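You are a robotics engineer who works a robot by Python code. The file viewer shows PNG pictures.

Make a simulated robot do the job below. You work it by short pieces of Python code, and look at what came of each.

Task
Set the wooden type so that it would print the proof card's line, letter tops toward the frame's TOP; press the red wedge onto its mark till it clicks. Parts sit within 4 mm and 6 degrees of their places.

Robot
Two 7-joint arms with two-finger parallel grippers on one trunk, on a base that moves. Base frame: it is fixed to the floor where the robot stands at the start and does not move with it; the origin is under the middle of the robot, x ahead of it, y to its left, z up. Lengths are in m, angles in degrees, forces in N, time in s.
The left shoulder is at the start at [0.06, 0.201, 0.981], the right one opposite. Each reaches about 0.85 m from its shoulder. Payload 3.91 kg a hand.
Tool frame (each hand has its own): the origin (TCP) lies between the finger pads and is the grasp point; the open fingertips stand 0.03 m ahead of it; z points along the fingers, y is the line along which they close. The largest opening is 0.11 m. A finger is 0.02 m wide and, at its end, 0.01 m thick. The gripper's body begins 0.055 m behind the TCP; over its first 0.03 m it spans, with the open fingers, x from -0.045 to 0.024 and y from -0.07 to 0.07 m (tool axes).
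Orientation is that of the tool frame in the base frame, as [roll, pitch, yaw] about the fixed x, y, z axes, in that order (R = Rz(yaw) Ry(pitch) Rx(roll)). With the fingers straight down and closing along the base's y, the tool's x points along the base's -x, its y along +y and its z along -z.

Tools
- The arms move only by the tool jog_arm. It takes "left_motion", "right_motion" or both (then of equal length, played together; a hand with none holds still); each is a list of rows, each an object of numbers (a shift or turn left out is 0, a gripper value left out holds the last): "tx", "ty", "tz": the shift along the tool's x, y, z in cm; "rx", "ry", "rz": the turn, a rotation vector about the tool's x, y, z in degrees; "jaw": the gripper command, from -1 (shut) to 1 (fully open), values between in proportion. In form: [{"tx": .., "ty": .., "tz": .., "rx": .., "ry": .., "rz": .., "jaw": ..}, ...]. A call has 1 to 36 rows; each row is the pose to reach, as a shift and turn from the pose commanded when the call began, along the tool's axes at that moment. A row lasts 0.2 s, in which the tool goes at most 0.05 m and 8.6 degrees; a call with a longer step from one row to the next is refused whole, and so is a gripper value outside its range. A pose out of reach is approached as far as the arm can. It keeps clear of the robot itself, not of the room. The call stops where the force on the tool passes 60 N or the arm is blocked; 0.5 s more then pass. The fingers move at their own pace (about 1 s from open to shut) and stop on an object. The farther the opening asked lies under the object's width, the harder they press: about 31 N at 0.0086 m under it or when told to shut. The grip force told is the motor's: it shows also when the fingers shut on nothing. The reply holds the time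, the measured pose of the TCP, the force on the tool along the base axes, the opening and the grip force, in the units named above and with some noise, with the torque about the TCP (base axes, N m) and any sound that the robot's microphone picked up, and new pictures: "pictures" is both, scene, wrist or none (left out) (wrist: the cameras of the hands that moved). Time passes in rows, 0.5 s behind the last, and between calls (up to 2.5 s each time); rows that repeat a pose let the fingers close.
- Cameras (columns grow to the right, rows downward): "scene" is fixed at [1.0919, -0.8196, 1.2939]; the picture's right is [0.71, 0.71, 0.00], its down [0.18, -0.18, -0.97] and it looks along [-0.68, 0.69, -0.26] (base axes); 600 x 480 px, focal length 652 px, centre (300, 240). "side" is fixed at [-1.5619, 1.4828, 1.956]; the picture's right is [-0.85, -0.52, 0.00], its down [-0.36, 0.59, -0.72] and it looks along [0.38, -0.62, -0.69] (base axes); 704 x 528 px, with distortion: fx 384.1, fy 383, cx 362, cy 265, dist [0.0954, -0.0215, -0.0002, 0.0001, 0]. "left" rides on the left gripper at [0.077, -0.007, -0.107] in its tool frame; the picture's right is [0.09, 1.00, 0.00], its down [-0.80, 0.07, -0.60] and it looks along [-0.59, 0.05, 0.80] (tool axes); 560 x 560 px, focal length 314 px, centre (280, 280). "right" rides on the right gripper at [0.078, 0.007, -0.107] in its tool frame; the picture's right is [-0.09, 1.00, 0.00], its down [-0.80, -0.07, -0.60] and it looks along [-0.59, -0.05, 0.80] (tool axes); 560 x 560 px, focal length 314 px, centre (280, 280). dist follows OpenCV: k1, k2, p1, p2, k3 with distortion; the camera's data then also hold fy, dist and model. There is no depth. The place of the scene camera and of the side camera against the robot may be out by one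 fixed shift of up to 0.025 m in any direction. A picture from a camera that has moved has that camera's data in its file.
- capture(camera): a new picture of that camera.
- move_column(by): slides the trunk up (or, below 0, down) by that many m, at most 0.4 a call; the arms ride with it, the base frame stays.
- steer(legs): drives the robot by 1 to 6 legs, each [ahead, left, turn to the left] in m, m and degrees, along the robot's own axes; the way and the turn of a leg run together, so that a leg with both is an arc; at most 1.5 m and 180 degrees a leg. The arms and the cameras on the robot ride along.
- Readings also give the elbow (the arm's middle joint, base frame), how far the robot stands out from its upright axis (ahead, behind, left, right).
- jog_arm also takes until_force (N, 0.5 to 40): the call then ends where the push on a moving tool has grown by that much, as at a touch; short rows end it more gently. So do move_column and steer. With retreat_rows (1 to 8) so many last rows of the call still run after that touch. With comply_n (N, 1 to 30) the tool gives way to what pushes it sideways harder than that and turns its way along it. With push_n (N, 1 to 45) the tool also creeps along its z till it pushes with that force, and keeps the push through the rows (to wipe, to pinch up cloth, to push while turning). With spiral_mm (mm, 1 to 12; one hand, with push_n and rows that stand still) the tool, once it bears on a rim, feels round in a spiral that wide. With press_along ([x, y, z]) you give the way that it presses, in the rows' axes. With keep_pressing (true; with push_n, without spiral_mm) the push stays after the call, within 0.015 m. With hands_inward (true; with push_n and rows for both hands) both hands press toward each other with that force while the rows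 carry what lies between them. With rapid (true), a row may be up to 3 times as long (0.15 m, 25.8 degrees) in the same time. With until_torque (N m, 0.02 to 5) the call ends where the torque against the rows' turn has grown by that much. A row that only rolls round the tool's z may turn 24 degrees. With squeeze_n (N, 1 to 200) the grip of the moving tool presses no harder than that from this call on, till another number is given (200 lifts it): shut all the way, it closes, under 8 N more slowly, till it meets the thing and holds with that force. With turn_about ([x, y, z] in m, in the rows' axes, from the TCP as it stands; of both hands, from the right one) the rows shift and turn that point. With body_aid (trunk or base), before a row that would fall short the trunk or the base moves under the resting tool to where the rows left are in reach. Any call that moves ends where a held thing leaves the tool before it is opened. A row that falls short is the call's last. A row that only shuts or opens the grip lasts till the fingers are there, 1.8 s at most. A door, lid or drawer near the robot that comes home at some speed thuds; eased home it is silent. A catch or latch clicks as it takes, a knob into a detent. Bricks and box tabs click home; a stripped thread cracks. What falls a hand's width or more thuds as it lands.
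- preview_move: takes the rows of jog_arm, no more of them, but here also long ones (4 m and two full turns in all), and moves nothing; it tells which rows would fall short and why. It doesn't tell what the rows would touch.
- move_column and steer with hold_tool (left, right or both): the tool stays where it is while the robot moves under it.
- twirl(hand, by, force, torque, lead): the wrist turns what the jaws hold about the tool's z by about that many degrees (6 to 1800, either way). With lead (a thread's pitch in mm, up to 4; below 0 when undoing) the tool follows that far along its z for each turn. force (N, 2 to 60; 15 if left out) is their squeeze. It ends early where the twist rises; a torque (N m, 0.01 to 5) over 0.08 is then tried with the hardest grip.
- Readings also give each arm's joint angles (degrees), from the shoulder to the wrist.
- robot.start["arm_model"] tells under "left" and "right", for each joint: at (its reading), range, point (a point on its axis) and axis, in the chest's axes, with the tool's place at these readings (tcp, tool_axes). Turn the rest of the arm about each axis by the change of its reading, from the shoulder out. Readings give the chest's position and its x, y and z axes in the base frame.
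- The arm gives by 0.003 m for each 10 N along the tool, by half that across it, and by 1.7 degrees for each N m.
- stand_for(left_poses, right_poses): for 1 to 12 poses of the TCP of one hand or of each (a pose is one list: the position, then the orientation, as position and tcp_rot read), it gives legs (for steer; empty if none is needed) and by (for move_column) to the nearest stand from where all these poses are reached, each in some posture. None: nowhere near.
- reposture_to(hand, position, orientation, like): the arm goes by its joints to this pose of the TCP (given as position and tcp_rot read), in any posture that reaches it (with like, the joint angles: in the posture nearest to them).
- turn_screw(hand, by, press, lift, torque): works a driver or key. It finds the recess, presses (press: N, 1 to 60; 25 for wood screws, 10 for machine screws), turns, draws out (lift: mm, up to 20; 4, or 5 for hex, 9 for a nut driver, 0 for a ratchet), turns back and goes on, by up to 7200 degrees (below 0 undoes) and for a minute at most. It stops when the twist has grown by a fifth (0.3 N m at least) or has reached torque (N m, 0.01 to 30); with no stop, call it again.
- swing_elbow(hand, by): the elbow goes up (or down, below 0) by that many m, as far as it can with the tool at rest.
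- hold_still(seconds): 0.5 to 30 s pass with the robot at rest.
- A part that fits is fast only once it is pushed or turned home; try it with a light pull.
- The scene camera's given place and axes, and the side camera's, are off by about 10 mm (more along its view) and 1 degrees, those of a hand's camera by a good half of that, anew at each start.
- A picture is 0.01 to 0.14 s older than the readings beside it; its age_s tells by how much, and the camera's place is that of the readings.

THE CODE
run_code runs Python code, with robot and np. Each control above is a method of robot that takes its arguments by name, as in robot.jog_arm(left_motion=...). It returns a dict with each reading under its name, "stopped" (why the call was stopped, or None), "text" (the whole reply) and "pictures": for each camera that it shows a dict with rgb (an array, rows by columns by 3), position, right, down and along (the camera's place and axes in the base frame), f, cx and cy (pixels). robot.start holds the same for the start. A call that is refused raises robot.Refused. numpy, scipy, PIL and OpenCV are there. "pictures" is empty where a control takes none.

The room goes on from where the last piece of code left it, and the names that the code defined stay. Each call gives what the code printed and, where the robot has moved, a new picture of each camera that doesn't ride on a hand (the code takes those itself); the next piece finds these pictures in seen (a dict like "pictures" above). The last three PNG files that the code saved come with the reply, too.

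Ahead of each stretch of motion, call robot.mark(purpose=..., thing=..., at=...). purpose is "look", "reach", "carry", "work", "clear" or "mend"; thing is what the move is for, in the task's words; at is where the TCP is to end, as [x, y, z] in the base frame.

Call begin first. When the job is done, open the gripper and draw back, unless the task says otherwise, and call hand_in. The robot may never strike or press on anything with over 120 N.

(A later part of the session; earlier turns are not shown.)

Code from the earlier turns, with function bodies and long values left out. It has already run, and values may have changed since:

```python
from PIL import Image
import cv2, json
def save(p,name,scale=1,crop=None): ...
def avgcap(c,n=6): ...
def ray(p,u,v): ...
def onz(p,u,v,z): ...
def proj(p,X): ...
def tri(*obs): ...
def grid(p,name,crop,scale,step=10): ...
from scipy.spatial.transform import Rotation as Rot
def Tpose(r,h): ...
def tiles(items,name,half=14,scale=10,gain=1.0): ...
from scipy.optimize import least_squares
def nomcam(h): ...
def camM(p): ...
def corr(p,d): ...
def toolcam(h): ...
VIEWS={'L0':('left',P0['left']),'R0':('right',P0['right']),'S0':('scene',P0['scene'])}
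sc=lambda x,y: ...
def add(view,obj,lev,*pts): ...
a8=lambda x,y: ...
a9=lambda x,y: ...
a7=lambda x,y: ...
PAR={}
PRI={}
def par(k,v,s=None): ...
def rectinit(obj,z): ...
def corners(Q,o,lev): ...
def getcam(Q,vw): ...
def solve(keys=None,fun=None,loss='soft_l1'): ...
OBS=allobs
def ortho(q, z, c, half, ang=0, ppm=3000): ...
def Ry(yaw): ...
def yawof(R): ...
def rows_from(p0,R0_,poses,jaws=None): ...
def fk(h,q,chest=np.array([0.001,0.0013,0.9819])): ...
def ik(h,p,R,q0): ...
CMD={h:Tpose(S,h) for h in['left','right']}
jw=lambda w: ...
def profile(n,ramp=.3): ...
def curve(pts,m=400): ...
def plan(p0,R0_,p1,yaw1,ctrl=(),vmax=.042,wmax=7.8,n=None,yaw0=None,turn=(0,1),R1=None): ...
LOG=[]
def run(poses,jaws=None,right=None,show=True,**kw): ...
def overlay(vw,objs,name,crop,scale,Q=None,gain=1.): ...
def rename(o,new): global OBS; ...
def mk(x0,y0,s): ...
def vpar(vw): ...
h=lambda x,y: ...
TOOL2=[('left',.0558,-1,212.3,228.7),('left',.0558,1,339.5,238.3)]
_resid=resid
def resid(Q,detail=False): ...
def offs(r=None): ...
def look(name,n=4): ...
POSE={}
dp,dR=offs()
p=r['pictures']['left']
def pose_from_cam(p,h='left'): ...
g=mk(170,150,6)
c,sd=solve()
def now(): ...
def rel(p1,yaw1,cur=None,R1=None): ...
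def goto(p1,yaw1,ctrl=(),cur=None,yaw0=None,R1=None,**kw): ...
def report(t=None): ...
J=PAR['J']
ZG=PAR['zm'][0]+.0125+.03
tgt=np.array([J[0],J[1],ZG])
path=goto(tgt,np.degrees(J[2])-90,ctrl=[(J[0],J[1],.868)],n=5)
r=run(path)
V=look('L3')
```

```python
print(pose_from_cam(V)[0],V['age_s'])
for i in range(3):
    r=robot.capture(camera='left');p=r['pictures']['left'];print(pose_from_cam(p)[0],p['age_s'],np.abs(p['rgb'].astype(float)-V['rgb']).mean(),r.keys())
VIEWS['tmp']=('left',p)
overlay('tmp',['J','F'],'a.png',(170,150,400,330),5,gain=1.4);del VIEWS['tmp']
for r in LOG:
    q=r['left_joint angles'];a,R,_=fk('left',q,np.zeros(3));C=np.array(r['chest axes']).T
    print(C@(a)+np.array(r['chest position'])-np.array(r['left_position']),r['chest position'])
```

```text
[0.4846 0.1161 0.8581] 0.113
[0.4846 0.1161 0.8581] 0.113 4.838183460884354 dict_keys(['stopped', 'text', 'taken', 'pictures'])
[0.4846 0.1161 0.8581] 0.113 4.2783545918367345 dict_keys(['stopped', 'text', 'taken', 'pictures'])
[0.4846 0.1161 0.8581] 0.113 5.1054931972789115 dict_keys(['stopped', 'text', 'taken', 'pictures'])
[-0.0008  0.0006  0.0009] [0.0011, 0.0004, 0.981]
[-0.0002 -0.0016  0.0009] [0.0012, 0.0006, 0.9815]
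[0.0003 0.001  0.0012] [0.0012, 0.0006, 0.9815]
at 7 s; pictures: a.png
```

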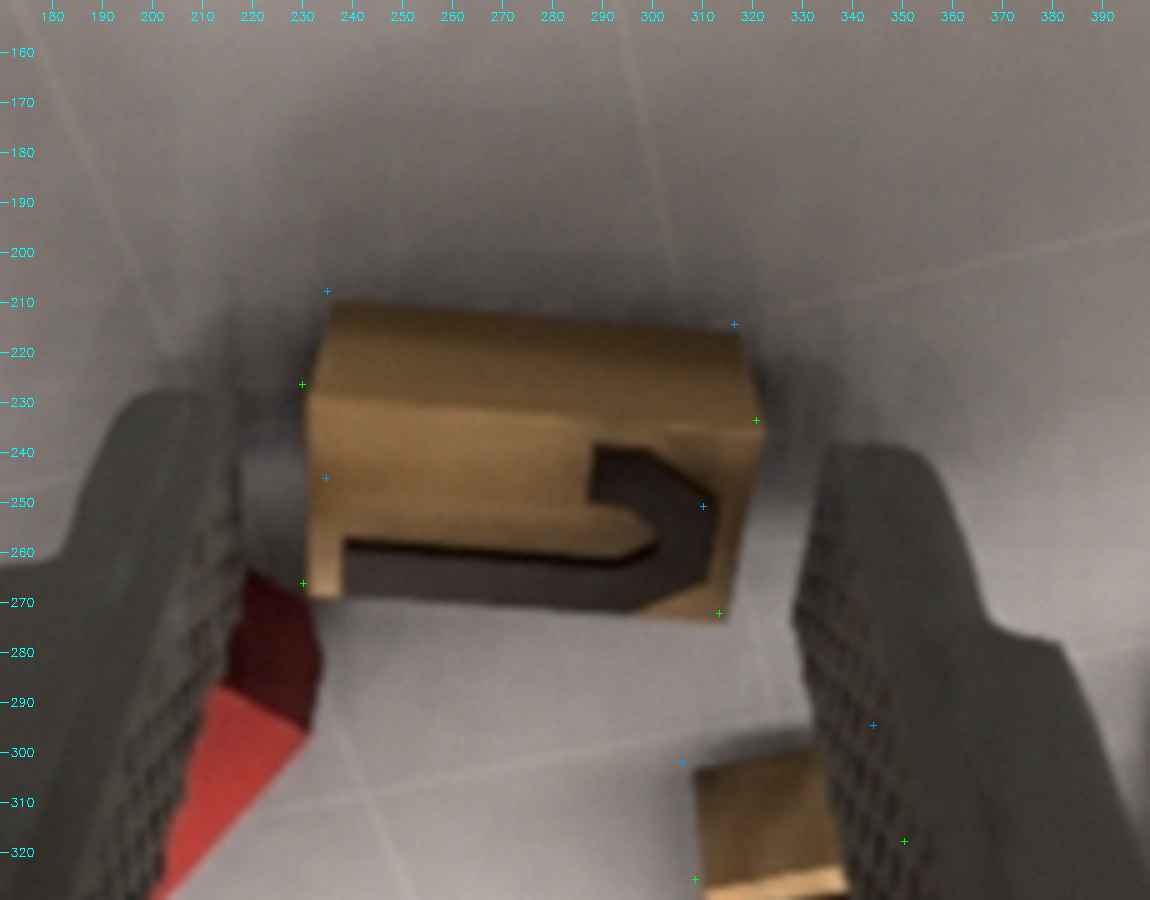

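```python
g=mk(170,150,6)
add('L3','J','t',g(368,473),g(918,517),g(874,748),g(370,716));add('L3','J','b',g(401,361),g(888,400))
add('L3','F','t',g(845,1068));add('L3','F','b',g(831,925))
for k in['L1','L2','L3']: PRI['v'+k]=(np.zeros(6),np.array([.0008]*3+[.0015]*3))
c,sd=solve();print(c)
for k in ['left','tip','zm','bh','bl','J','vL2','vL3']:print(k,PAR[k],sd[k])
J=PAR['J'];ZG=PAR['zm'][0]+.0125+.03
tgt=np.array([J[0],J[1],ZG]);print(tgt)
pc=CMD['left'][0]+np.array([-.0025,0,-.0028]);Rc=CMD['left'][1]
path=[(CMD['left'][0]*.4+pc*.6,Rc)]+[(pc,Rc)]*5
r=run(path,[jw(.052)]*2+[jw(.030)]*4);report(tgt)
V=look('L4');overlay('L4',['J','F'],'a.png',(170,150,400,330),6,gain=1.4)
```

```text
79.96433949122297
left [ 0.0023 -0.0064  0.0073 -0.0053 -0.0005  0.0028  0.0008] [0.0002 0.0007 0.0012 0.0022 0.0014 0.0012 0.0022]
tip [0.0097 0.0561 0.03  ] [0.0001 0.0003 0.001 ]
zm [0.8126] [0.0015]
bh [0.0196] [0.0002]
bl [0.0399] [0.0002]
J [0.4815 0.1155 1.5653 0.021 ] [0.0008 0.0004 0.004  0.0002]
vL2 [ 0.      0.0001 -0.0004 -0.0001  0.0001 -0.0001] [0.0004 0.0005 0.0006 0.0014 0.0014 0.0014]
vL3 [-0.0006 -0.0008  0.0003  0.0004 -0.0005  0.0004] [0.0005 0.0005 0.0006 0.0015 0.0015 0.0015]
[0.4815 0.1155 0.8551]
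stopped None | t 9.0 pos [0.4827, 0.1164, 0.8549] rot [-179.9, -0.1, 179.8] F [-0.1, -0.5, -0.3] T [0.02, -0.01, 0.02] w 0.0391 28.8 q [11.6, 44.8, 37.7, 95.5, -50.3, 65.4, 48.3]
  meas-cmd [-1.2  0.6  0.8] ["left joints allow a turn about the tool's z of: [230.0, -200.0]"]
now [0.4833 0.1155 0.8548] [179.97  -0.21 179.71] yaw -0.29 -cmd [-0.5 -0.3  0.7] ('-tgt', array([ 1.8, -0.1, -0.3]))
at 9 s; pictures: scene, side, a.png
```

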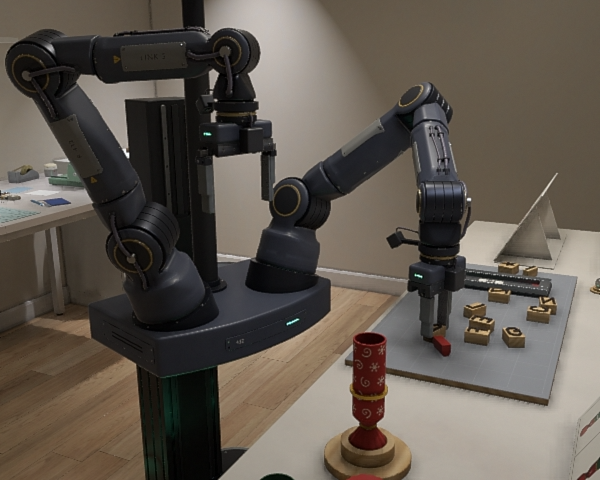

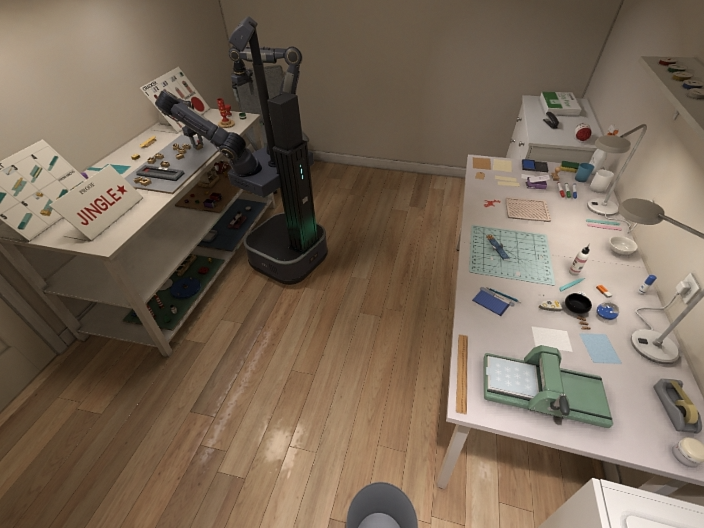

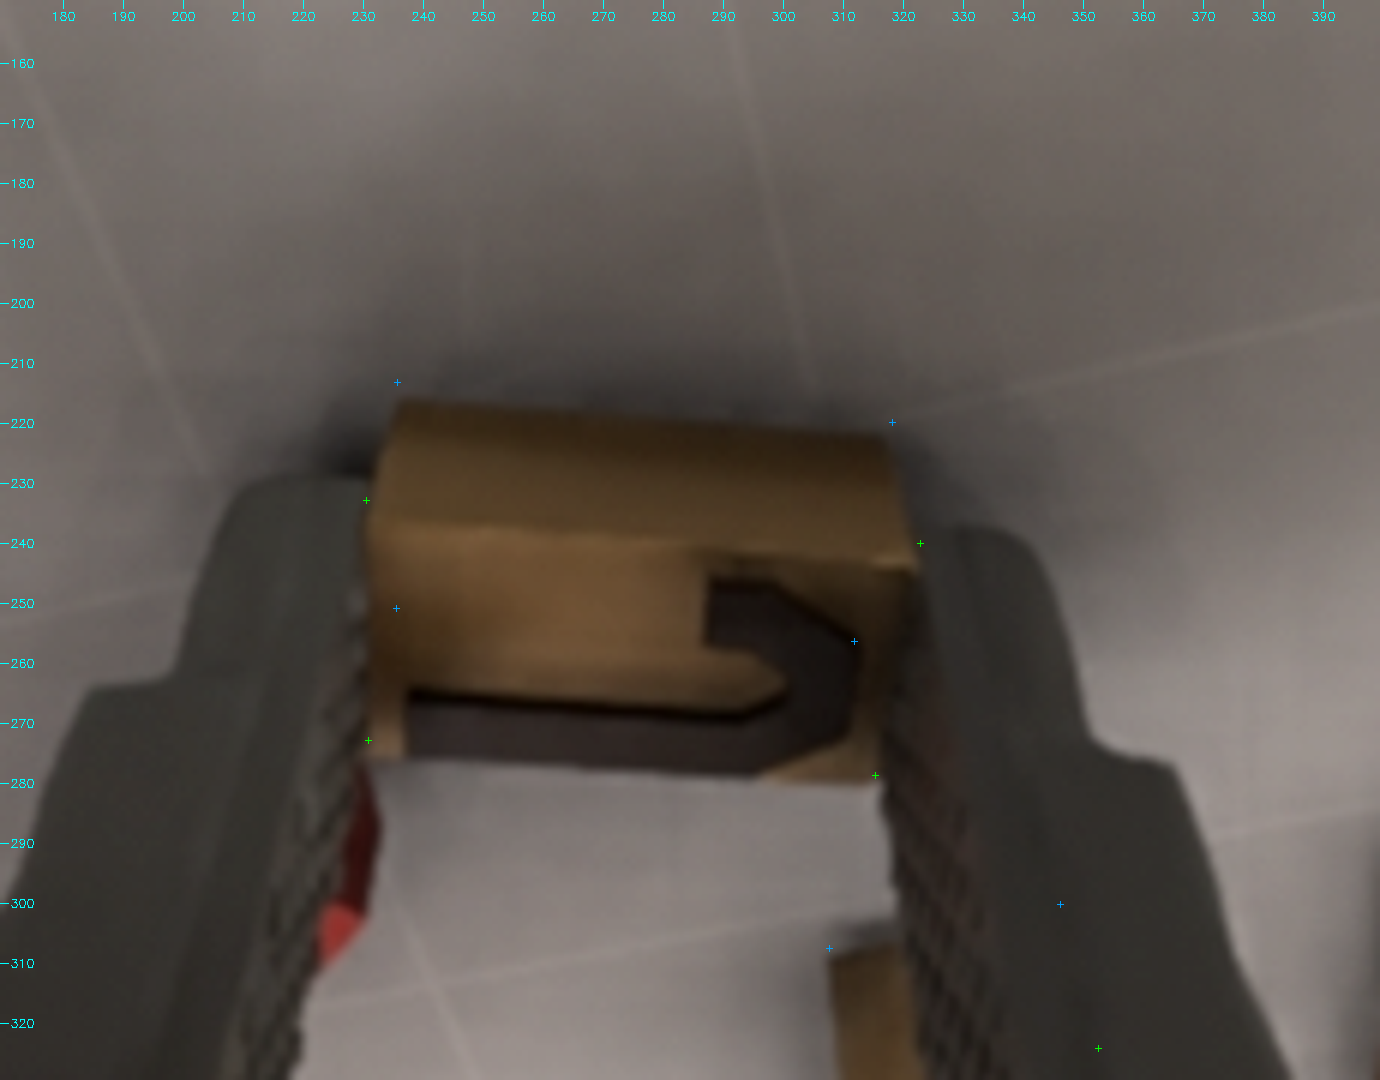

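```python
PAR['fh'][:]=.017;PRI['fh']=(np.array([.017]),np.array([.0015]))
c,sd=solve(['fh','fo','fi']);print(PAR['fh'],PAR['fo'],PAR['fi'])
def slot(s,lat=0,z=None):
    f=PAR['fi'];a=np.array([np.cos(f[2]),np.sin(f[2]),0]);b=np.array([-a[1],a[0],0])
    return np.array([f[0],f[1],0])+a*(s-f[4]/2)+b*lat+[0,0,z if z is not None else 0]
def fly(p1,yaw1,h0=.03,h1=.02,lift=.06,**kw):
    p0=CMD['left'][0];p1=np.array(p1);d=p1-p0
    ctrl=[p0+[0,0,lift],p0+d*[.1,.1,0]+[0,0,lift*1.1],p1-d*[.1,.1,0]+[0,0,h0],p1+[0,0,h1]]
    return plan(*CMD['left'],p1,yaw1,ctrl=ctrl,**kw)
FY=np.degrees(PAR['fi'][2]);tgt=slot(.012,0,.884);print(tgt,FY)
path=fly(tgt,FY,turn=(.1,.9));path+=[path[-1]]*2
print(len(path),np.array([p for p,_ in path]).round(3))
robot.mark(purpose='carry',thing='the J type block',at=list(slot(.011,0,.861)))
r=run(path);report(tgt)
V=look('L5');overlay('L5',['fo','fi'],'a.png',(150,130,410,380),5,gain=1.4);save(V,'b.png',2)
```

```text
[0.017] [0.4139 0.4431 0.334  0.0811 0.2308] [0.4135 0.4431 0.3344 0.0401 0.1901]
[0.3351 0.4158 0.884 ] 19.161033137625527
15 [[0.484 0.116 0.859]
 [0.483 0.118 0.874]
 [0.474 0.135 0.894]
 [0.458 0.168 0.905]
 [0.441 0.203 0.91 ]
 [0.423 0.239 0.911]
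 [0.405 0.274 0.911]
 [0.388 0.31  0.91 ]
 [0.37  0.345 0.908]
 [0.353 0.379 0.904]
 [0.341 0.404 0.897]
 [0.336 0.415 0.889]
 [0.335 0.416 0.884]
 [0.335 0.416 0.884]
 [0.335 0.416 0.884]]
stopped None | t 12.2 pos [0.3372, 0.4188, 0.8833] rot [179.8, -0.3, -161.1] F [-0.1, 0.8, -0.8] T [0.0, 0.0, 0.03] w 0.0391 29.2 q [60.1, 10.6, 32.7, 111.3, -29.7, 53.7, 7.2]
  meas-cmd [ 2.1  3.  -0.7] ["left joints allow a turn about the tool's z of: [210.0, -170.0]"]
now [0.3356 0.4185 0.8842] [ 179.76   -0.3  -161.18] yaw 18.82 -cmd [0.6 2.6 0.2] ('-tgt', array([0.6, 2.6, 0.2]))
at 12 s; pictures: scene, side, a.png, b.png
```

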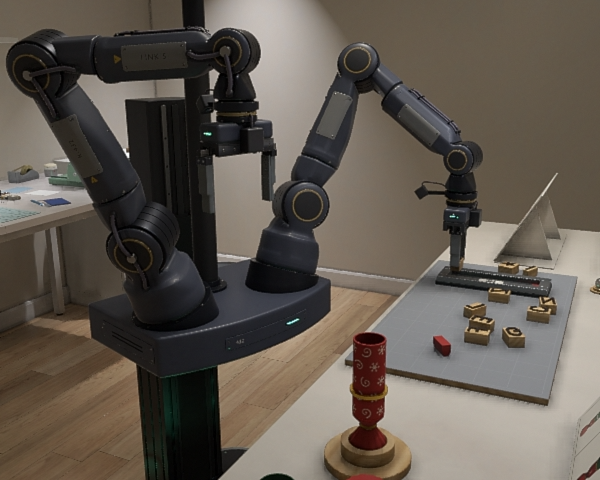

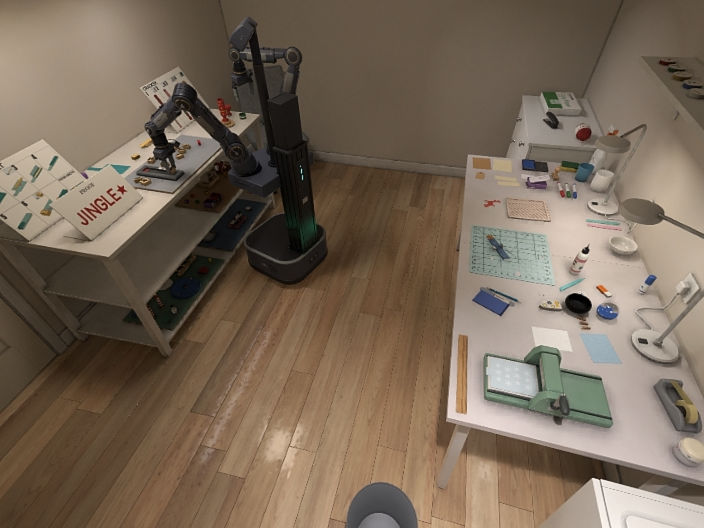

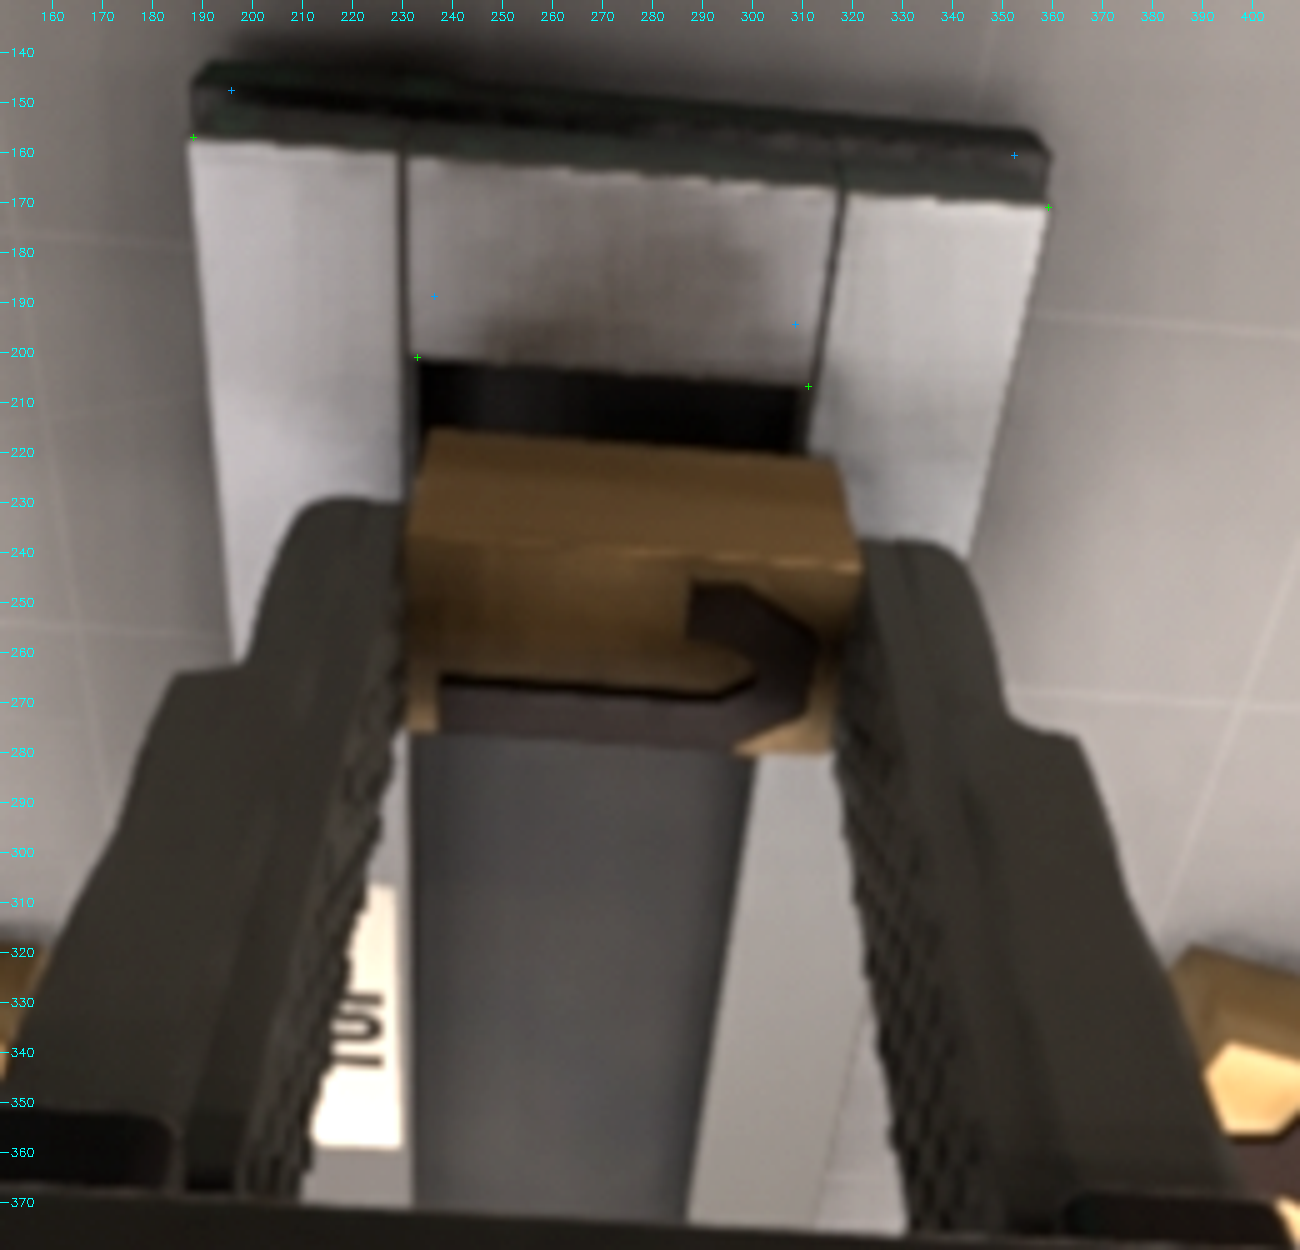

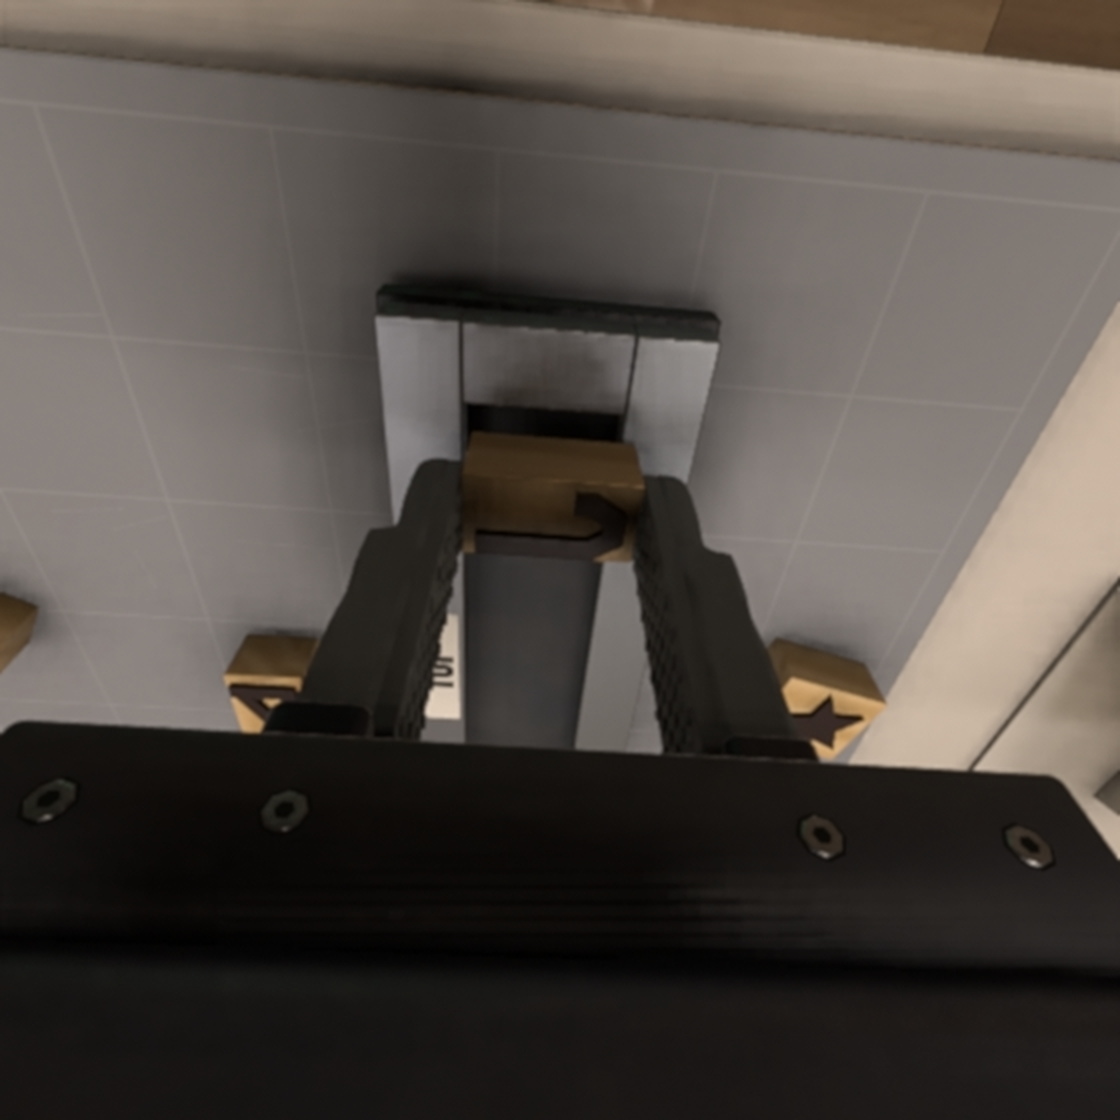

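```python
def shift(a,b,box=(180,135,370,210)):
    A=cv2.cvtColor(a['rgb'],cv2.COLOR_RGB2GRAY).astype(np.float32)[box[1]:box[3],box[0]:box[2]]
    B=cv2.cvtColor(b['rgb'],cv2.COLOR_RGB2GRAY).astype(np.float32)[box[1]:box[3],box[0]:box[2]]
    W=np.eye(2,3,dtype=np.float32)
    cc,W=cv2.findTransformECC(A,B,W,cv2.MOTION_TRANSLATION,(3,100,1e-6),None,3)
    return W[:,2].round(2)
V5=V
for i in range(2):
    r=robot.hold_still(seconds=.6);LOG.append(r)
    print(r['t'],r['left_position'],r['left_tcp_rot'],r['left_joint angles'],r['left_force']);report()
    W=avgcap('left',4);print('px shift',shift(V5,W),W['age_s'])
```

```text
12.8 [0.3373, 0.4187, 0.8834] [179.8, -0.3, -161.1] [60.1, 10.6, 32.7, 111.3, -29.7, 53.7, 7.2] [0.4, -0.4, -0.2]
now [0.3357 0.4184 0.8843] [ 179.77   -0.31 -161.18] yaw 18.81 -cmd [0.7 2.6 0.3] 
px shift [0.41 0.36] 0.104
13.4 [0.3373, 0.4187, 0.8833] [179.8, -0.3, -161.1] [60.1, 10.6, 32.7, 111.3, -29.7, 53.7, 7.2] [0.6, -0.6, 0.1]
now [0.3357 0.4184 0.8843] [ 179.77   -0.31 -161.18] yaw 18.82 -cmd [0.6 2.6 0.3] 
px shift [0.44 0.37] 0.103
at 13 s; pictures: scene, side
```

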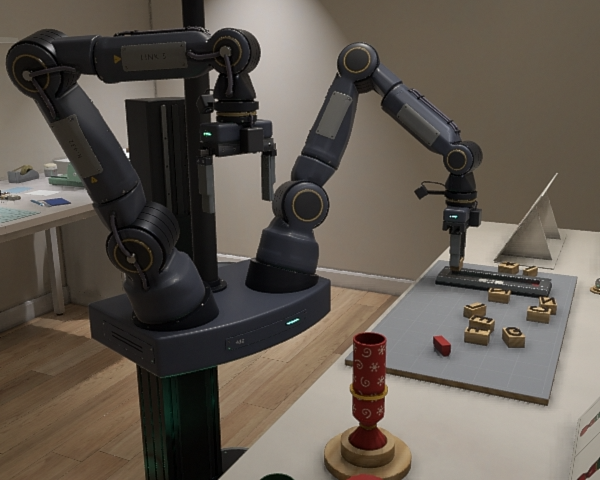

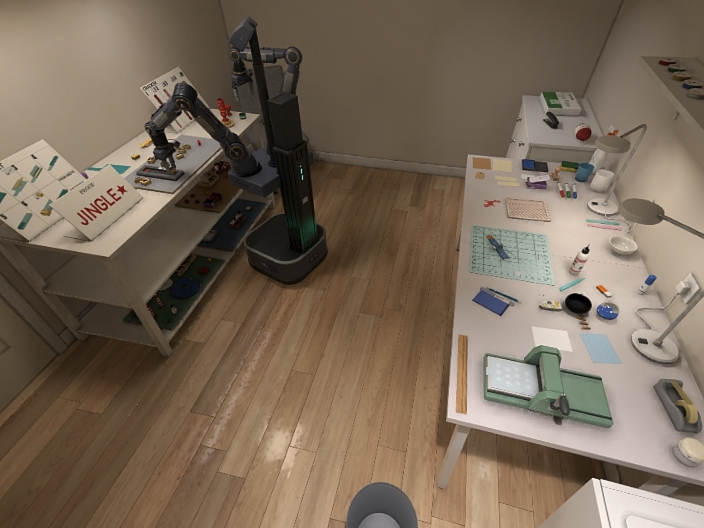

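```python
V=look('L5',10)
def zoom(p,name,crop,scale,gamma=.6):
    q=dict(p);q['rgb']=(255*(p['rgb']/255.)**gamma).astype(np.uint8);grid(q,name,crop,scale,5 if scale>7 else 10)
zoom(V,'a.png',(220,190,330,290),12)
zoom(VIEWS['L0'][1],'b.png',(325,245,385,290),20)
```

```text
at 13 s; pictures: a.png, b.png
```

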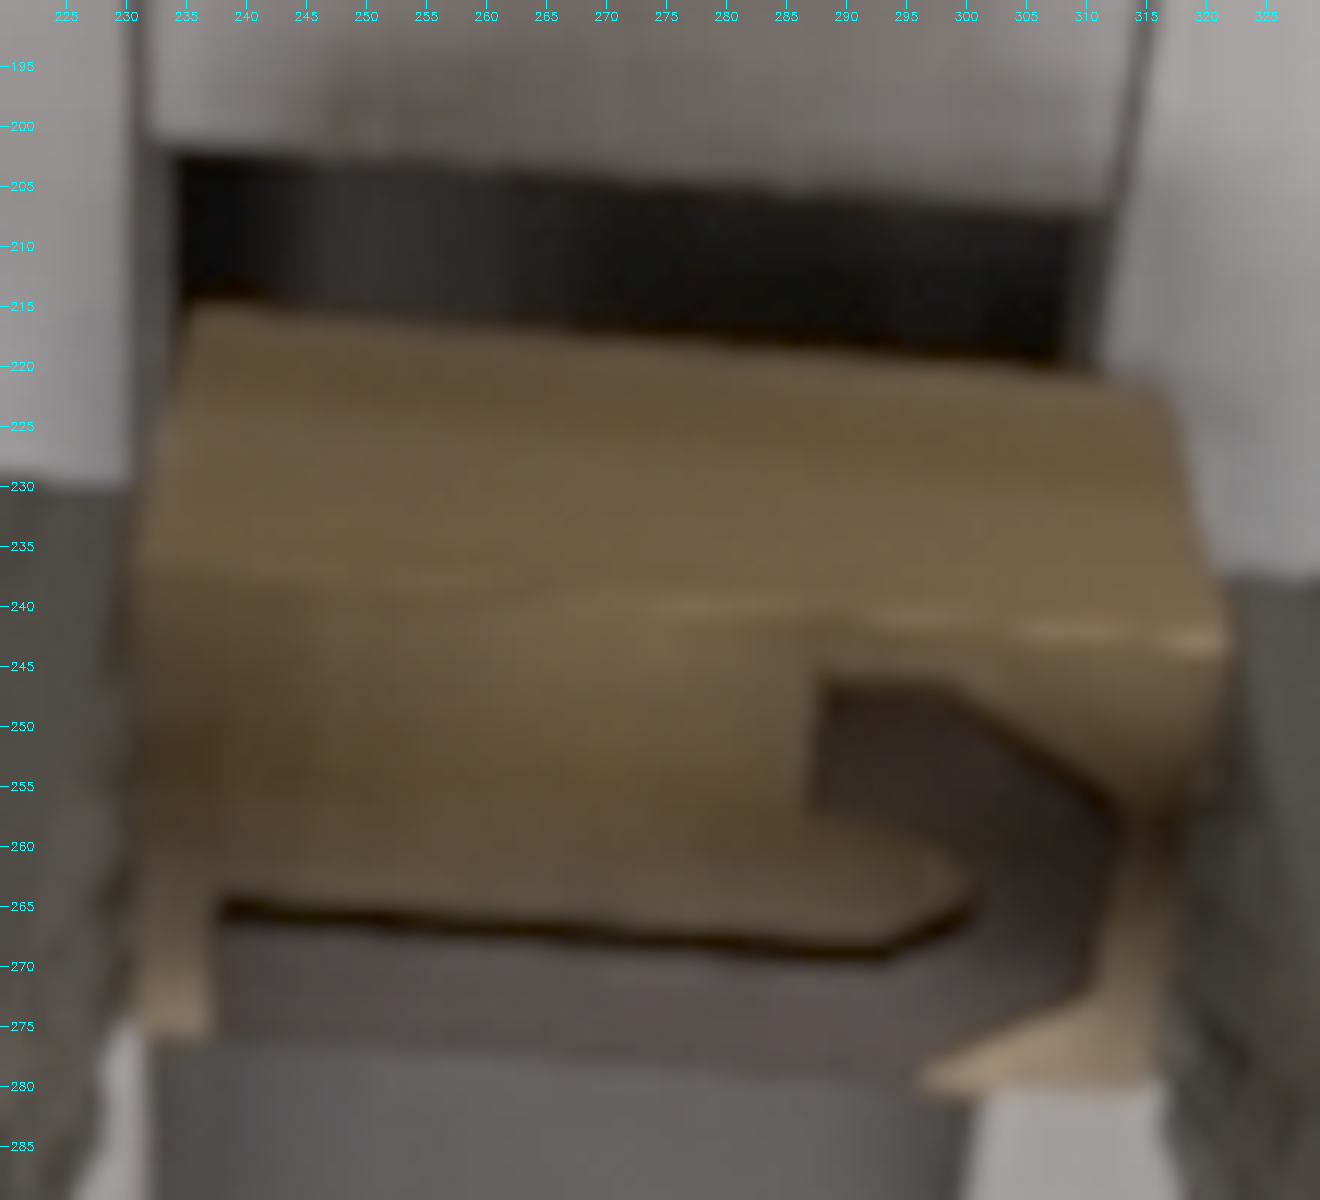

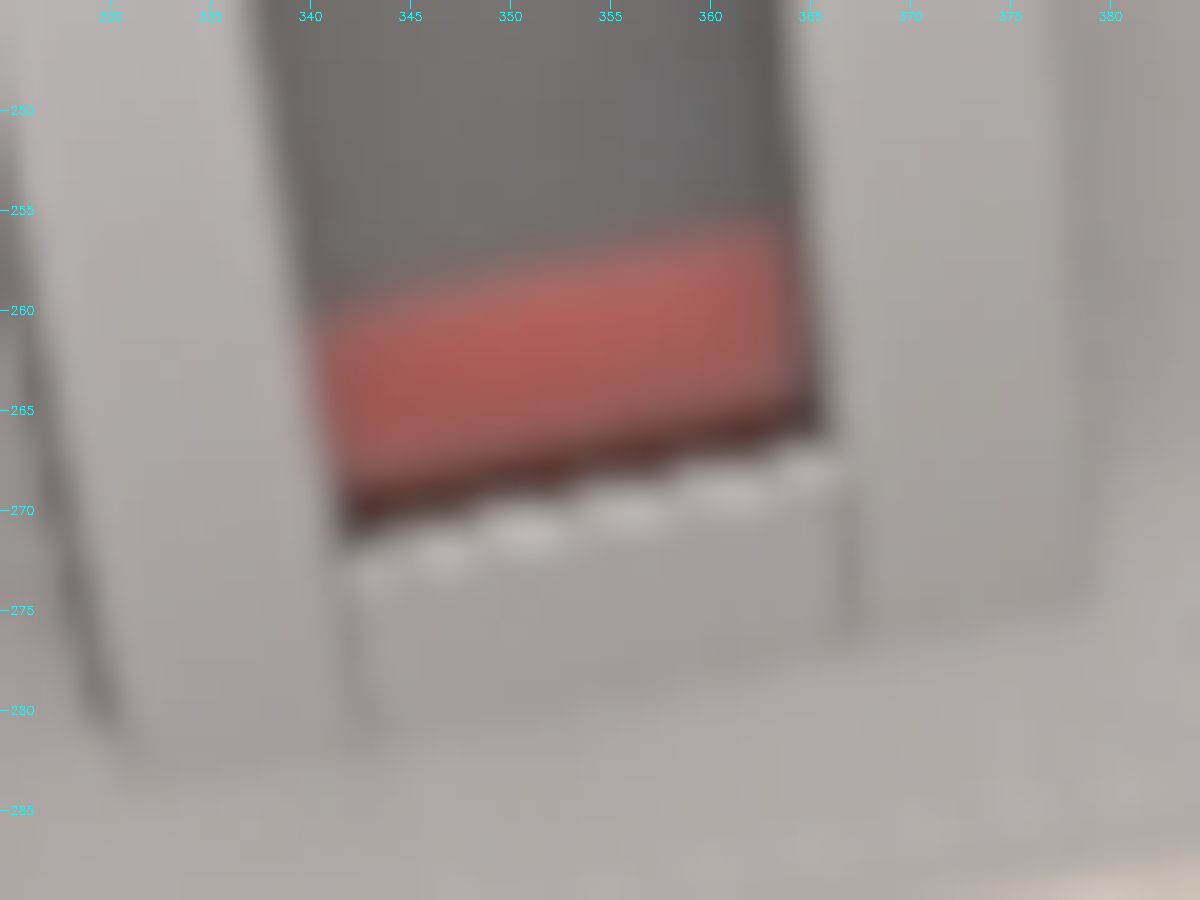

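```python
from scipy.ndimage import map_coordinates,gaussian_filter
def edgepts(q,A,B,ts,sign,k=3.,chan=None,minamp=4):
    "points of strongest edge near the projected segment A-B; sign>0: brighter toward the left normal (dy,-dx)"
    G=q['rgb'].astype(float);G=G.mean(2) if chan is None else G@np.array(chan,float)
    a,b=proj(q,np.array([A,B]));d=(b-a)/np.linalg.norm(b-a);n=np.array([d[1],-d[0]]);out=[]
    for t in ts:
        c=proj(q,A+(B-A)*t)
        if not(4<c[0]<555 and 4<c[1]<555):continue
        s=np.arange(-k-1,k+1.01,.1)
        prof=np.mean([map_coordinates(G,(c[None]+s[:,None]*n+w*d).T[::-1],order=3,mode='nearest',prefilter=False) for w in(-1.5,-.5,.5,1.5)],0)
        gr=np.gradient(prof,.1);gr=np.abs(gr) if sign==0 else gr*sign
        i=10+np.argmax(gr[10:-10])
        if gr[i]<minamp or i in(10,len(s)-11):continue
        out.append(c+s[i]*n)
    return out
def linedist(q,A,B,pts):
    a,b=proj(q,np.array([A,B]));d=(b-a)/np.linalg.norm(b-a);return (np.array(pts)-a)@np.array([d[1],-d[0]])
# frame: one centre/angle, half sizes
par('F0',[*PAR['fi'][:3]]);par('Fd',[.0213,.0405,.0952,.1154]) # inner/outer half width, inner/outer half length (bright top edges)
def fpt(Q,s,l,dz=0):
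    f=Q['F0'];a=np.array([np.cos(f[2]),np.sin(f[2]),0]);b=np.array([-a[1],a[0],0])
    return np.array([f[0],f[1],Q['zm'][0]+Q['fh'][0]+dz])+a*s+b*l
def fedge(Q,k):
    wi,wo,li,lo=Q['Fd']
    return {'iR':(fpt(Q,-lo,-wi),fpt(Q,lo,-wi)),'iL':(fpt(Q,-lo,wi),fpt(Q,lo,wi)),'oR':(fpt(Q,-lo,-wo),fpt(Q,lo,-wo)),'oL':(fpt(Q,-lo,wo),fpt(Q,lo,wo)),
     'iN':(fpt(Q,-li,-wi),fpt(Q,-li,wi)),'iF':(fpt(Q,li,-wi),fpt(Q,li,wi)),'oN':(fpt(Q,-lo,-wo),fpt(Q,-lo,wo)),'oF':(fpt(Q,lo,-wo),fpt(Q,lo,wo))}[k]
ESIGN={'iR':-1,'iL':1,'oR':1,'oL':-1,'iN':1,'iF':-1,'oN':-1,'oF':0}
EOBS=[]
def addedges(vw,spec,k=3.):
    global EOBS
    EOBS=[e for e in EOBS if e[0]!=vw];q=getcam(PAR,vw)
    for key,ts in spec.items():
        pts=edgepts(q,*fedge(PAR,key),ts,ESIGN[key],k)
        if len(pts):EOBS.append((vw,key,np.array(pts)))
def showedges(vw,name,crop,scale,gamma=.7):
    q=getcam(PAR,vw);a=np.array(Image.fromarray((255*(q['rgb']/255.)**gamma).astype(np.uint8)).crop(crop).resize(((crop[2]-crop[0])*scale,(crop[3]-crop[1])*scale),Image.BICUBIC))
    for v,key,pts in EOBS:
        if v==vw:
            for p_ in pts: cv2.circle(a,tuple(np.round((p_-crop[:2]+.5)*scale).astype(int).tolist()),2,(255,0,0),-1)
    Image.fromarray(a).save(name)
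ls=np.linspace
addedges('L5',{'iR':np.r_[ls(.01,.13,8),ls(.34,.42,4)],'iL':np.r_[ls(.01,.12,8),ls(.35,.72,8)],'oR':ls(.01,.22,8),'oL':ls(.01,.16,8),'iN':ls(.1,.9,10),'oN':ls(.05,.95,12)})
addedges('L0',{'iR':ls(.12,.8,12),'iL':ls(.12,.8,12),'oR':ls(.03,.9,12),'oL':ls(.03,.6,12),'iN':ls(.15,.85,6),'oN':ls(.1,.9,8),'iF':ls(.15,.85,6)},2)
showedges('L5','a.png',(150,130,410,380),5);showedges('L0','b.png',(290,110,400,300),6)
OBS=[o for o in OBS if o[1] not in('fo','fi')]
PRI['vL5']=(np.zeros(6),np.array([.0008]*3+[.0015]*3))
_resid2=resid
def eres(Q,views=None):
    cams={};out=[]
    for vw,key,pts in EOBS:
        if views and vw not in views:continue
        if vw not in cams:cams[vw]=getcam(Q,vw)
        out+=list(linedist(cams[vw],*fedge(Q,key),pts)/(.35*np.sqrt(len(pts)/2)))
    return np.array(out)
def resid(Q,detail=False):
    return _resid2(Q,True) if detail else np.r_[_resid2(Q),eres(Q)]
c,sd=solve([k for k in PAR if k not in('fo','fi')]);print(c)
for k in ['left','zm','bh','bl','fh','F0','Fd','vL5','vL0']:print(k,PAR[k],sd[k])
for vw,key,pts in EOBS:print(vw,key,linedist(getcam(PAR,vw),*fedge(PAR,key),pts).round(1))
```

```text
85.52949135127419
left [ 0.0023 -0.0065  0.0073 -0.0059 -0.0004  0.0027  0.0005] [0.0002 0.0007 0.0012 0.0021 0.0014 0.0011 0.002 ]
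zm [0.8129] [0.0015]
bh [0.0196] [0.0002]
bl [0.0398] [0.0002]
fh [0.0181] [0.0013]
F0 [0.4128 0.4424 0.3338] [0.001  0.0007 0.0024]
Fd [0.021  0.0402 0.0948 0.1144] [0.0002 0.0003 0.0004 0.0005]
vL5 [-0.0001 -0.0004  0.0004 -0.0001  0.0001 -0.0003] [0.0006 0.0005 0.0007 0.0015 0.0014 0.0014]
vL0 [ 0.0001  0.0001 -0.     -0.0004  0.0003  0.0003] [0.0004 0.0004 0.0004 0.0012 0.0011 0.0012]
L5 iR [-0.5 -0.4 -0.3 -0.3 -0.2 -0.1 -0.2 -0.3  0.4  0.3  0.3  0.2]
L5 iL [ 0.4  0.5  0.5  0.5  0.5  0.2 -0.1  0.1 -0.3 -0.3 -0.3 -0.4 -0.4 -0.3 -0.3]
L5 oR [ 0.   0.  -0.  -0.1 -0.   0.1  0.   0. ]
L5 oL [ 0.1  0.2  0.1 -0.  -0.2  0.  -0.1  0. ]
L5 iN [-0.1 -0.3  0.2  0.1  0.1  0.   0.1  0.3  0.   0.1]
L5 oN [-0.1  0.1  0.1 -0.6 -0.2  0.1  0.3  0.3  0.3 -0.7 -0.3 -0. ]
L0 iR [0.4 0.4 0.4 0.3 0.4 0.1 0.2 0.1 0.2 0.4 0.4 0.4]
L0 iL [-0.4 -0.3 -0.3 -0.3 -0.2 -0.2 -0.2 -0.2 -0.2 -0.2 -0.2 -0.1]
L0 oR [-0.3 -0.3 -0.2 -0.2 -0.2  0.2  0.1  0.3  0.1  0.2  0.2  0.3]
L0 oL [ 0.   0.  -0.1  0.   0.1 -0.2  0.   0.1 -0.2  0.  -0.2  0. ]
L0 iN [-0.2 -0.1 -0.1 -0.1 -0.1 -0.1]
L0 oN [0.1 0.2 0.1 0.2 0.3 0.3 0.1 0.2]
L0 iF [-0.1 -0.  -0.   0.1  0.1  0.1]
at 13 s; pictures: a.png, b.png
```

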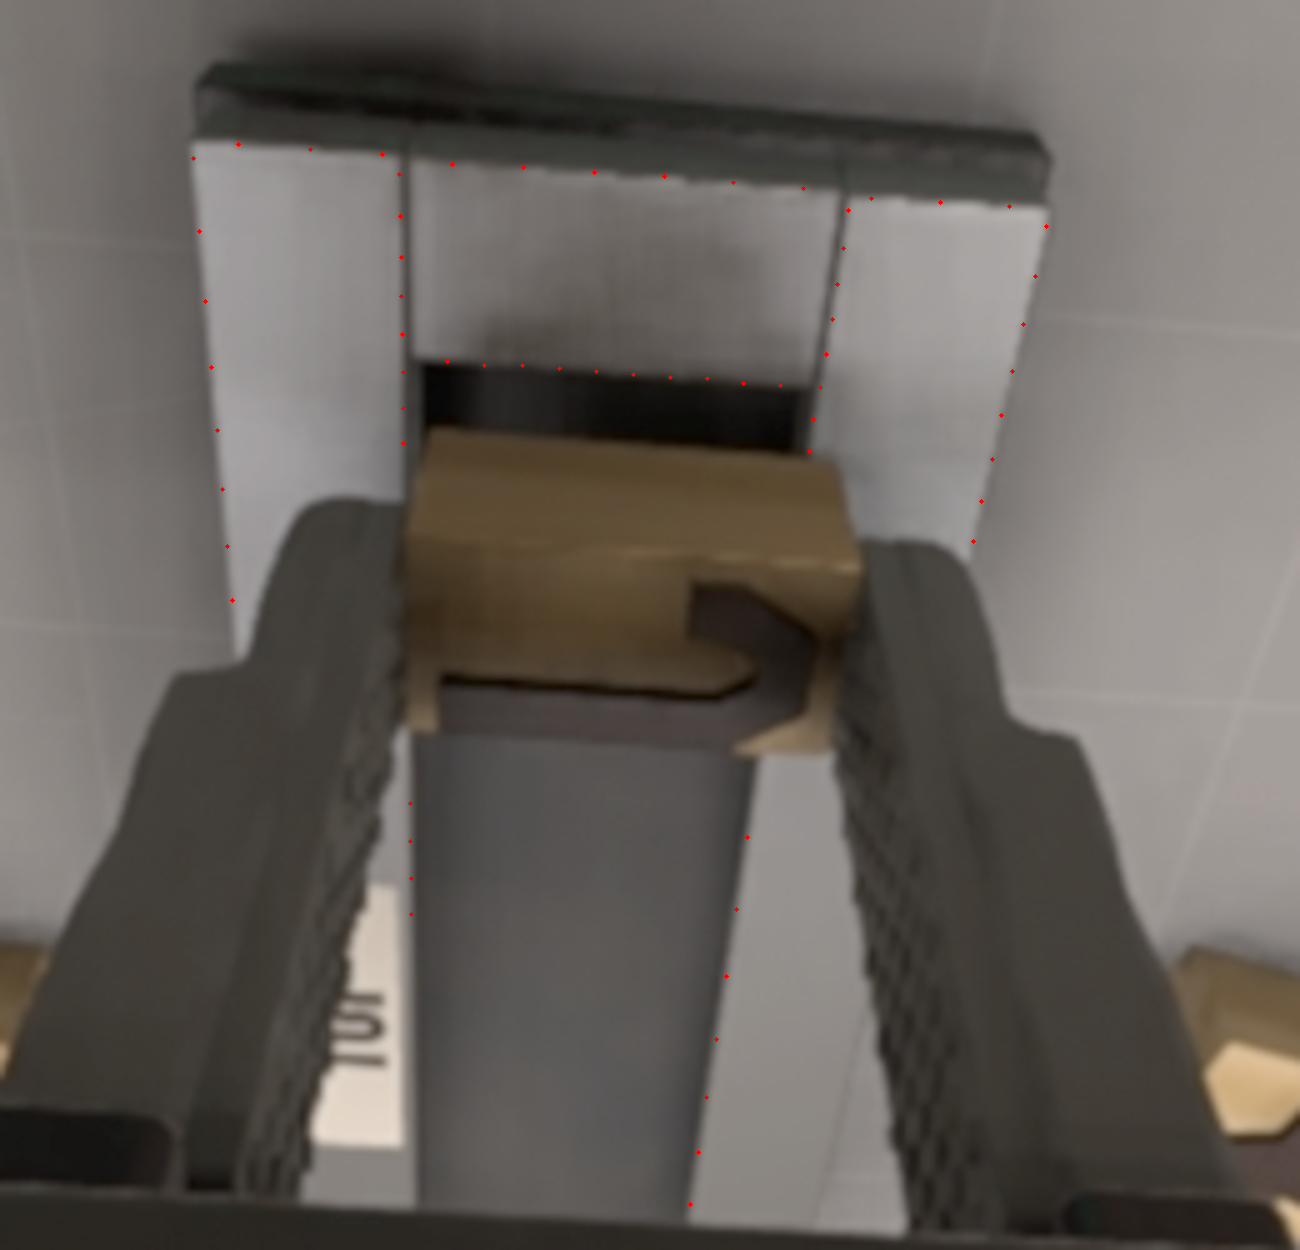

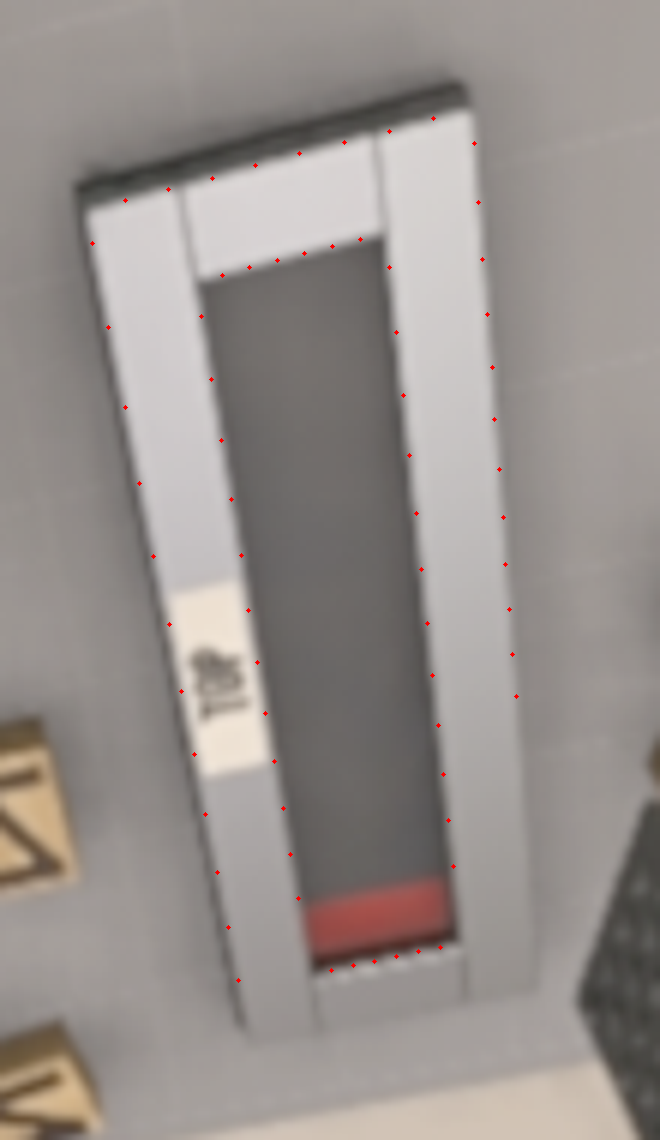

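```python
TC=lambda:corr(toolcam('left'),PAR['left'])
def heldpts(hp,w,l=None,h=None):
    "box corners in tool frame; hp = top-centre x,y,z, rotvec. order: nearR,nearL,farL,farR (R=-y) top then bottom"
    l=l or PAR['bl'][0];h=h or PAR['bh'][0]
    C=np.array([[sx*w/2,sy*l/2,z] for z in(0,h) for sx,sy in[(1,-1),(1,1),(-1,1),(-1,-1)]])
    return Rot.from_rotvec(hp[3:6]).apply(C)+hp[:3]
def fitheld(obs,w,z0=.0225,zs=.001,l=None,h=None):
    tc=TC()
    def f(x):
        uv=proj(tc,heldpts(x,x[6],l,h))
        return np.r_[np.concatenate([(uv[i]-p)/.5 for i,p in obs.items()]),(x[2]-z0)/zs,x[1]/.001,x[3]/.01,x[4]/.02,x[5]/.01,(x[6]-w)/.0004]
    s=least_squares(f,np.r_[0,0,z0,0,0,0,w],x_scale=.01);print('held mm',(s.x[:3]*1000).round(2),'deg',np.degrees(s.x[3:6]).round(2),'w',round(s.x[6]*1000,2),'res',(s.fun[:2*len(obs)]*.5).round(1));return s.x
def truepose(vw):
    q=getcam(PAR,vw);tc=TC();R=camM(q)@camM(tc).T;return q['position']-R@tc['position'],R
def toF(X):
    f=PAR['F0'];a=np.array([np.cos(f[2]),np.sin(f[2]),0]);b=np.array([-a[1],a[0],0]);X=np.asarray(X)-fpt(PAR,-PAR['Fd'][2],0)
    return np.stack([X@a,X@b,X[...,2]],-1)
def frF(s,l,z): return fpt(PAR,-PAR['Fd'][2]+s,l,z)
HJ=fitheld({0:(230.3,236.5),1:(322.3,242.8),2:(315.6,280.6),3:(230.8,276.3),4:(235.4,214.8),5:(316.3,221.6)},PAR['J'][3],z0=.8548-PAR['zm'][0]-PAR['bh'][0])
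p,R=truepose('L5');print(p,yawof(R),np.degrees(PAR['F0'][2]))
print((toF(heldpts(HJ,HJ[6])@R.T+p)*1000).round(1))
```

```text
held mm [ 0.43  0.05 22.31] deg [ 0.63  0.85 -0.22] w 21.21 res [ 0.  -0.1 -0.  -0.3 -0.7  0.2  0.1 -0.5 -0.5  0.9  1.2 -0.1]
[0.3357 0.4183 0.8838] 18.83464849252337 19.127413628292572
[[  2.8 -17.3  30.8]
 [  2.9  22.6  30.5]
 [ 24.1  22.6  30.1]
 [ 24.1 -17.3  30.4]
 [  2.5 -17.4  11.2]
 [  2.5  22.5  10.9]
 [ 23.7  22.4  10.5]
 [ 23.7 -17.4  10.8]]
at 13 s; pictures: none, as the robot has not moved
```

```python
def handfor(hp,s_near,lat,zb):
    "TCP pose so that the held block's near bottom edge is at s_near, centred at lat, bottom at zb over the rim"
    R=Ry(np.degrees(PAR['F0'][2]));B=heldpts(hp,hp[6])[4:]@R.T
    Bf=toF(B+frF(0,0,0))
    return frF(s_near-Bf[:2,0].mean(),lat-Bf[:,1].mean(),zb-Bf[:,2].mean()),R
def locate(vw,spec,k=3.):
    PRI['v'+vw]=(np.zeros(6),np.array([.001]*3+[.0015]*3));addedges(vw,spec,k)
    fun=lambda Q:np.r_[eres(Q,[vw]),Q['v'+vw]/PRI['v'+vw][1]]
    solve(['v'+vw],fun);addedges(vw,spec,1.5);solve(['v'+vw],fun)
    e=np.concatenate([linedist(getcam(PAR,vw),*fedge(PAR,k_),pts) for v,k_,pts in EOBS if v==vw])
    p,R=truepose(vw);print(vw,'n',len(e),'rms',e.std().round(2),'true-cam mm',((p-pose_from_cam(VIEWS[vw][1])[0])*1000).round(1),'true-cmd',((p-CMD['left'][0])*1000).round(1),'yaw',round(yawof(R),2));return p,R
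def heldF(hp,p,R,l=None,h=None):
    B=toF(heldpts(hp,hp[6],l,h)@R.T+p)*1000;print('bottom: near s',B[4:6,0].round(1),'far s',B[[7,6],0].round(1),'lat',B[4:,1].round(1),'mid',B[4:,1].mean().round(2),'z',B[4:,2].round(1));return B
FY=np.degrees(PAR['F0'][2])
tp,tR=handfor(HJ,.002,0,.003);off=p-CMD['left'][0];print(tp,off)
path=plan(*CMD['left'],tp-.5*off,FY,n=3);path+=[path[-1]]
r=run(path);report(tp)
V=look('L6');SP0={'iR':np.r_[ls(.01,.11,8),ls(.34,.42,4)],'iL':np.r_[ls(.01,.11,8),ls(.35,.62,8)],'oR':ls(.01,.16,8),'oL':ls(.01,.13,8),'iN':ls(.1,.9,10),'oN':ls(.05,.95,12)}
p,R=locate('L6',SP0);heldF(HJ,p,R);showedges('L6','a.png',(150,130,410,380),5)
```

```text
[0.3358 0.4159 0.876 ] [ 0.0006  0.0025 -0.0002]
stopped None | t 14.4 pos [0.3362, 0.4159, 0.8761] rot [179.8, -0.3, -161.1] F [0.3, 0.1, -0.1] T [0.02, 0.01, -0.01] w 0.0391 28.3 q [59.7, 11.2, 32.4, 112.2, -30.6, 52.5, 8.3]
  meas-cmd [0.7 1.3 0. ] ["left joints allow a turn about the tool's z of: [210.0, -170.0]"]
now [0.3368 0.4148 0.8763] [ 179.73   -0.17 -161.22] yaw 18.78 -cmd [1.3 0.1 0.2] ('-tgt', array([ 1. , -1.1,  0.3]))
L6 n 66 rms 0.33 true-cam mm [-1.6  0.8  0.8] true-cmd [-0.4  0.9  1. ] yaw 18.81
bottom: near s [1.1 1.2] far s [22.3 22.4] lat [-19.8  20.1  20.  -19.8] mid 0.14 z [4.4 4.2 3.8 4. ]
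at 14 s; pictures: scene, side, a.png
```

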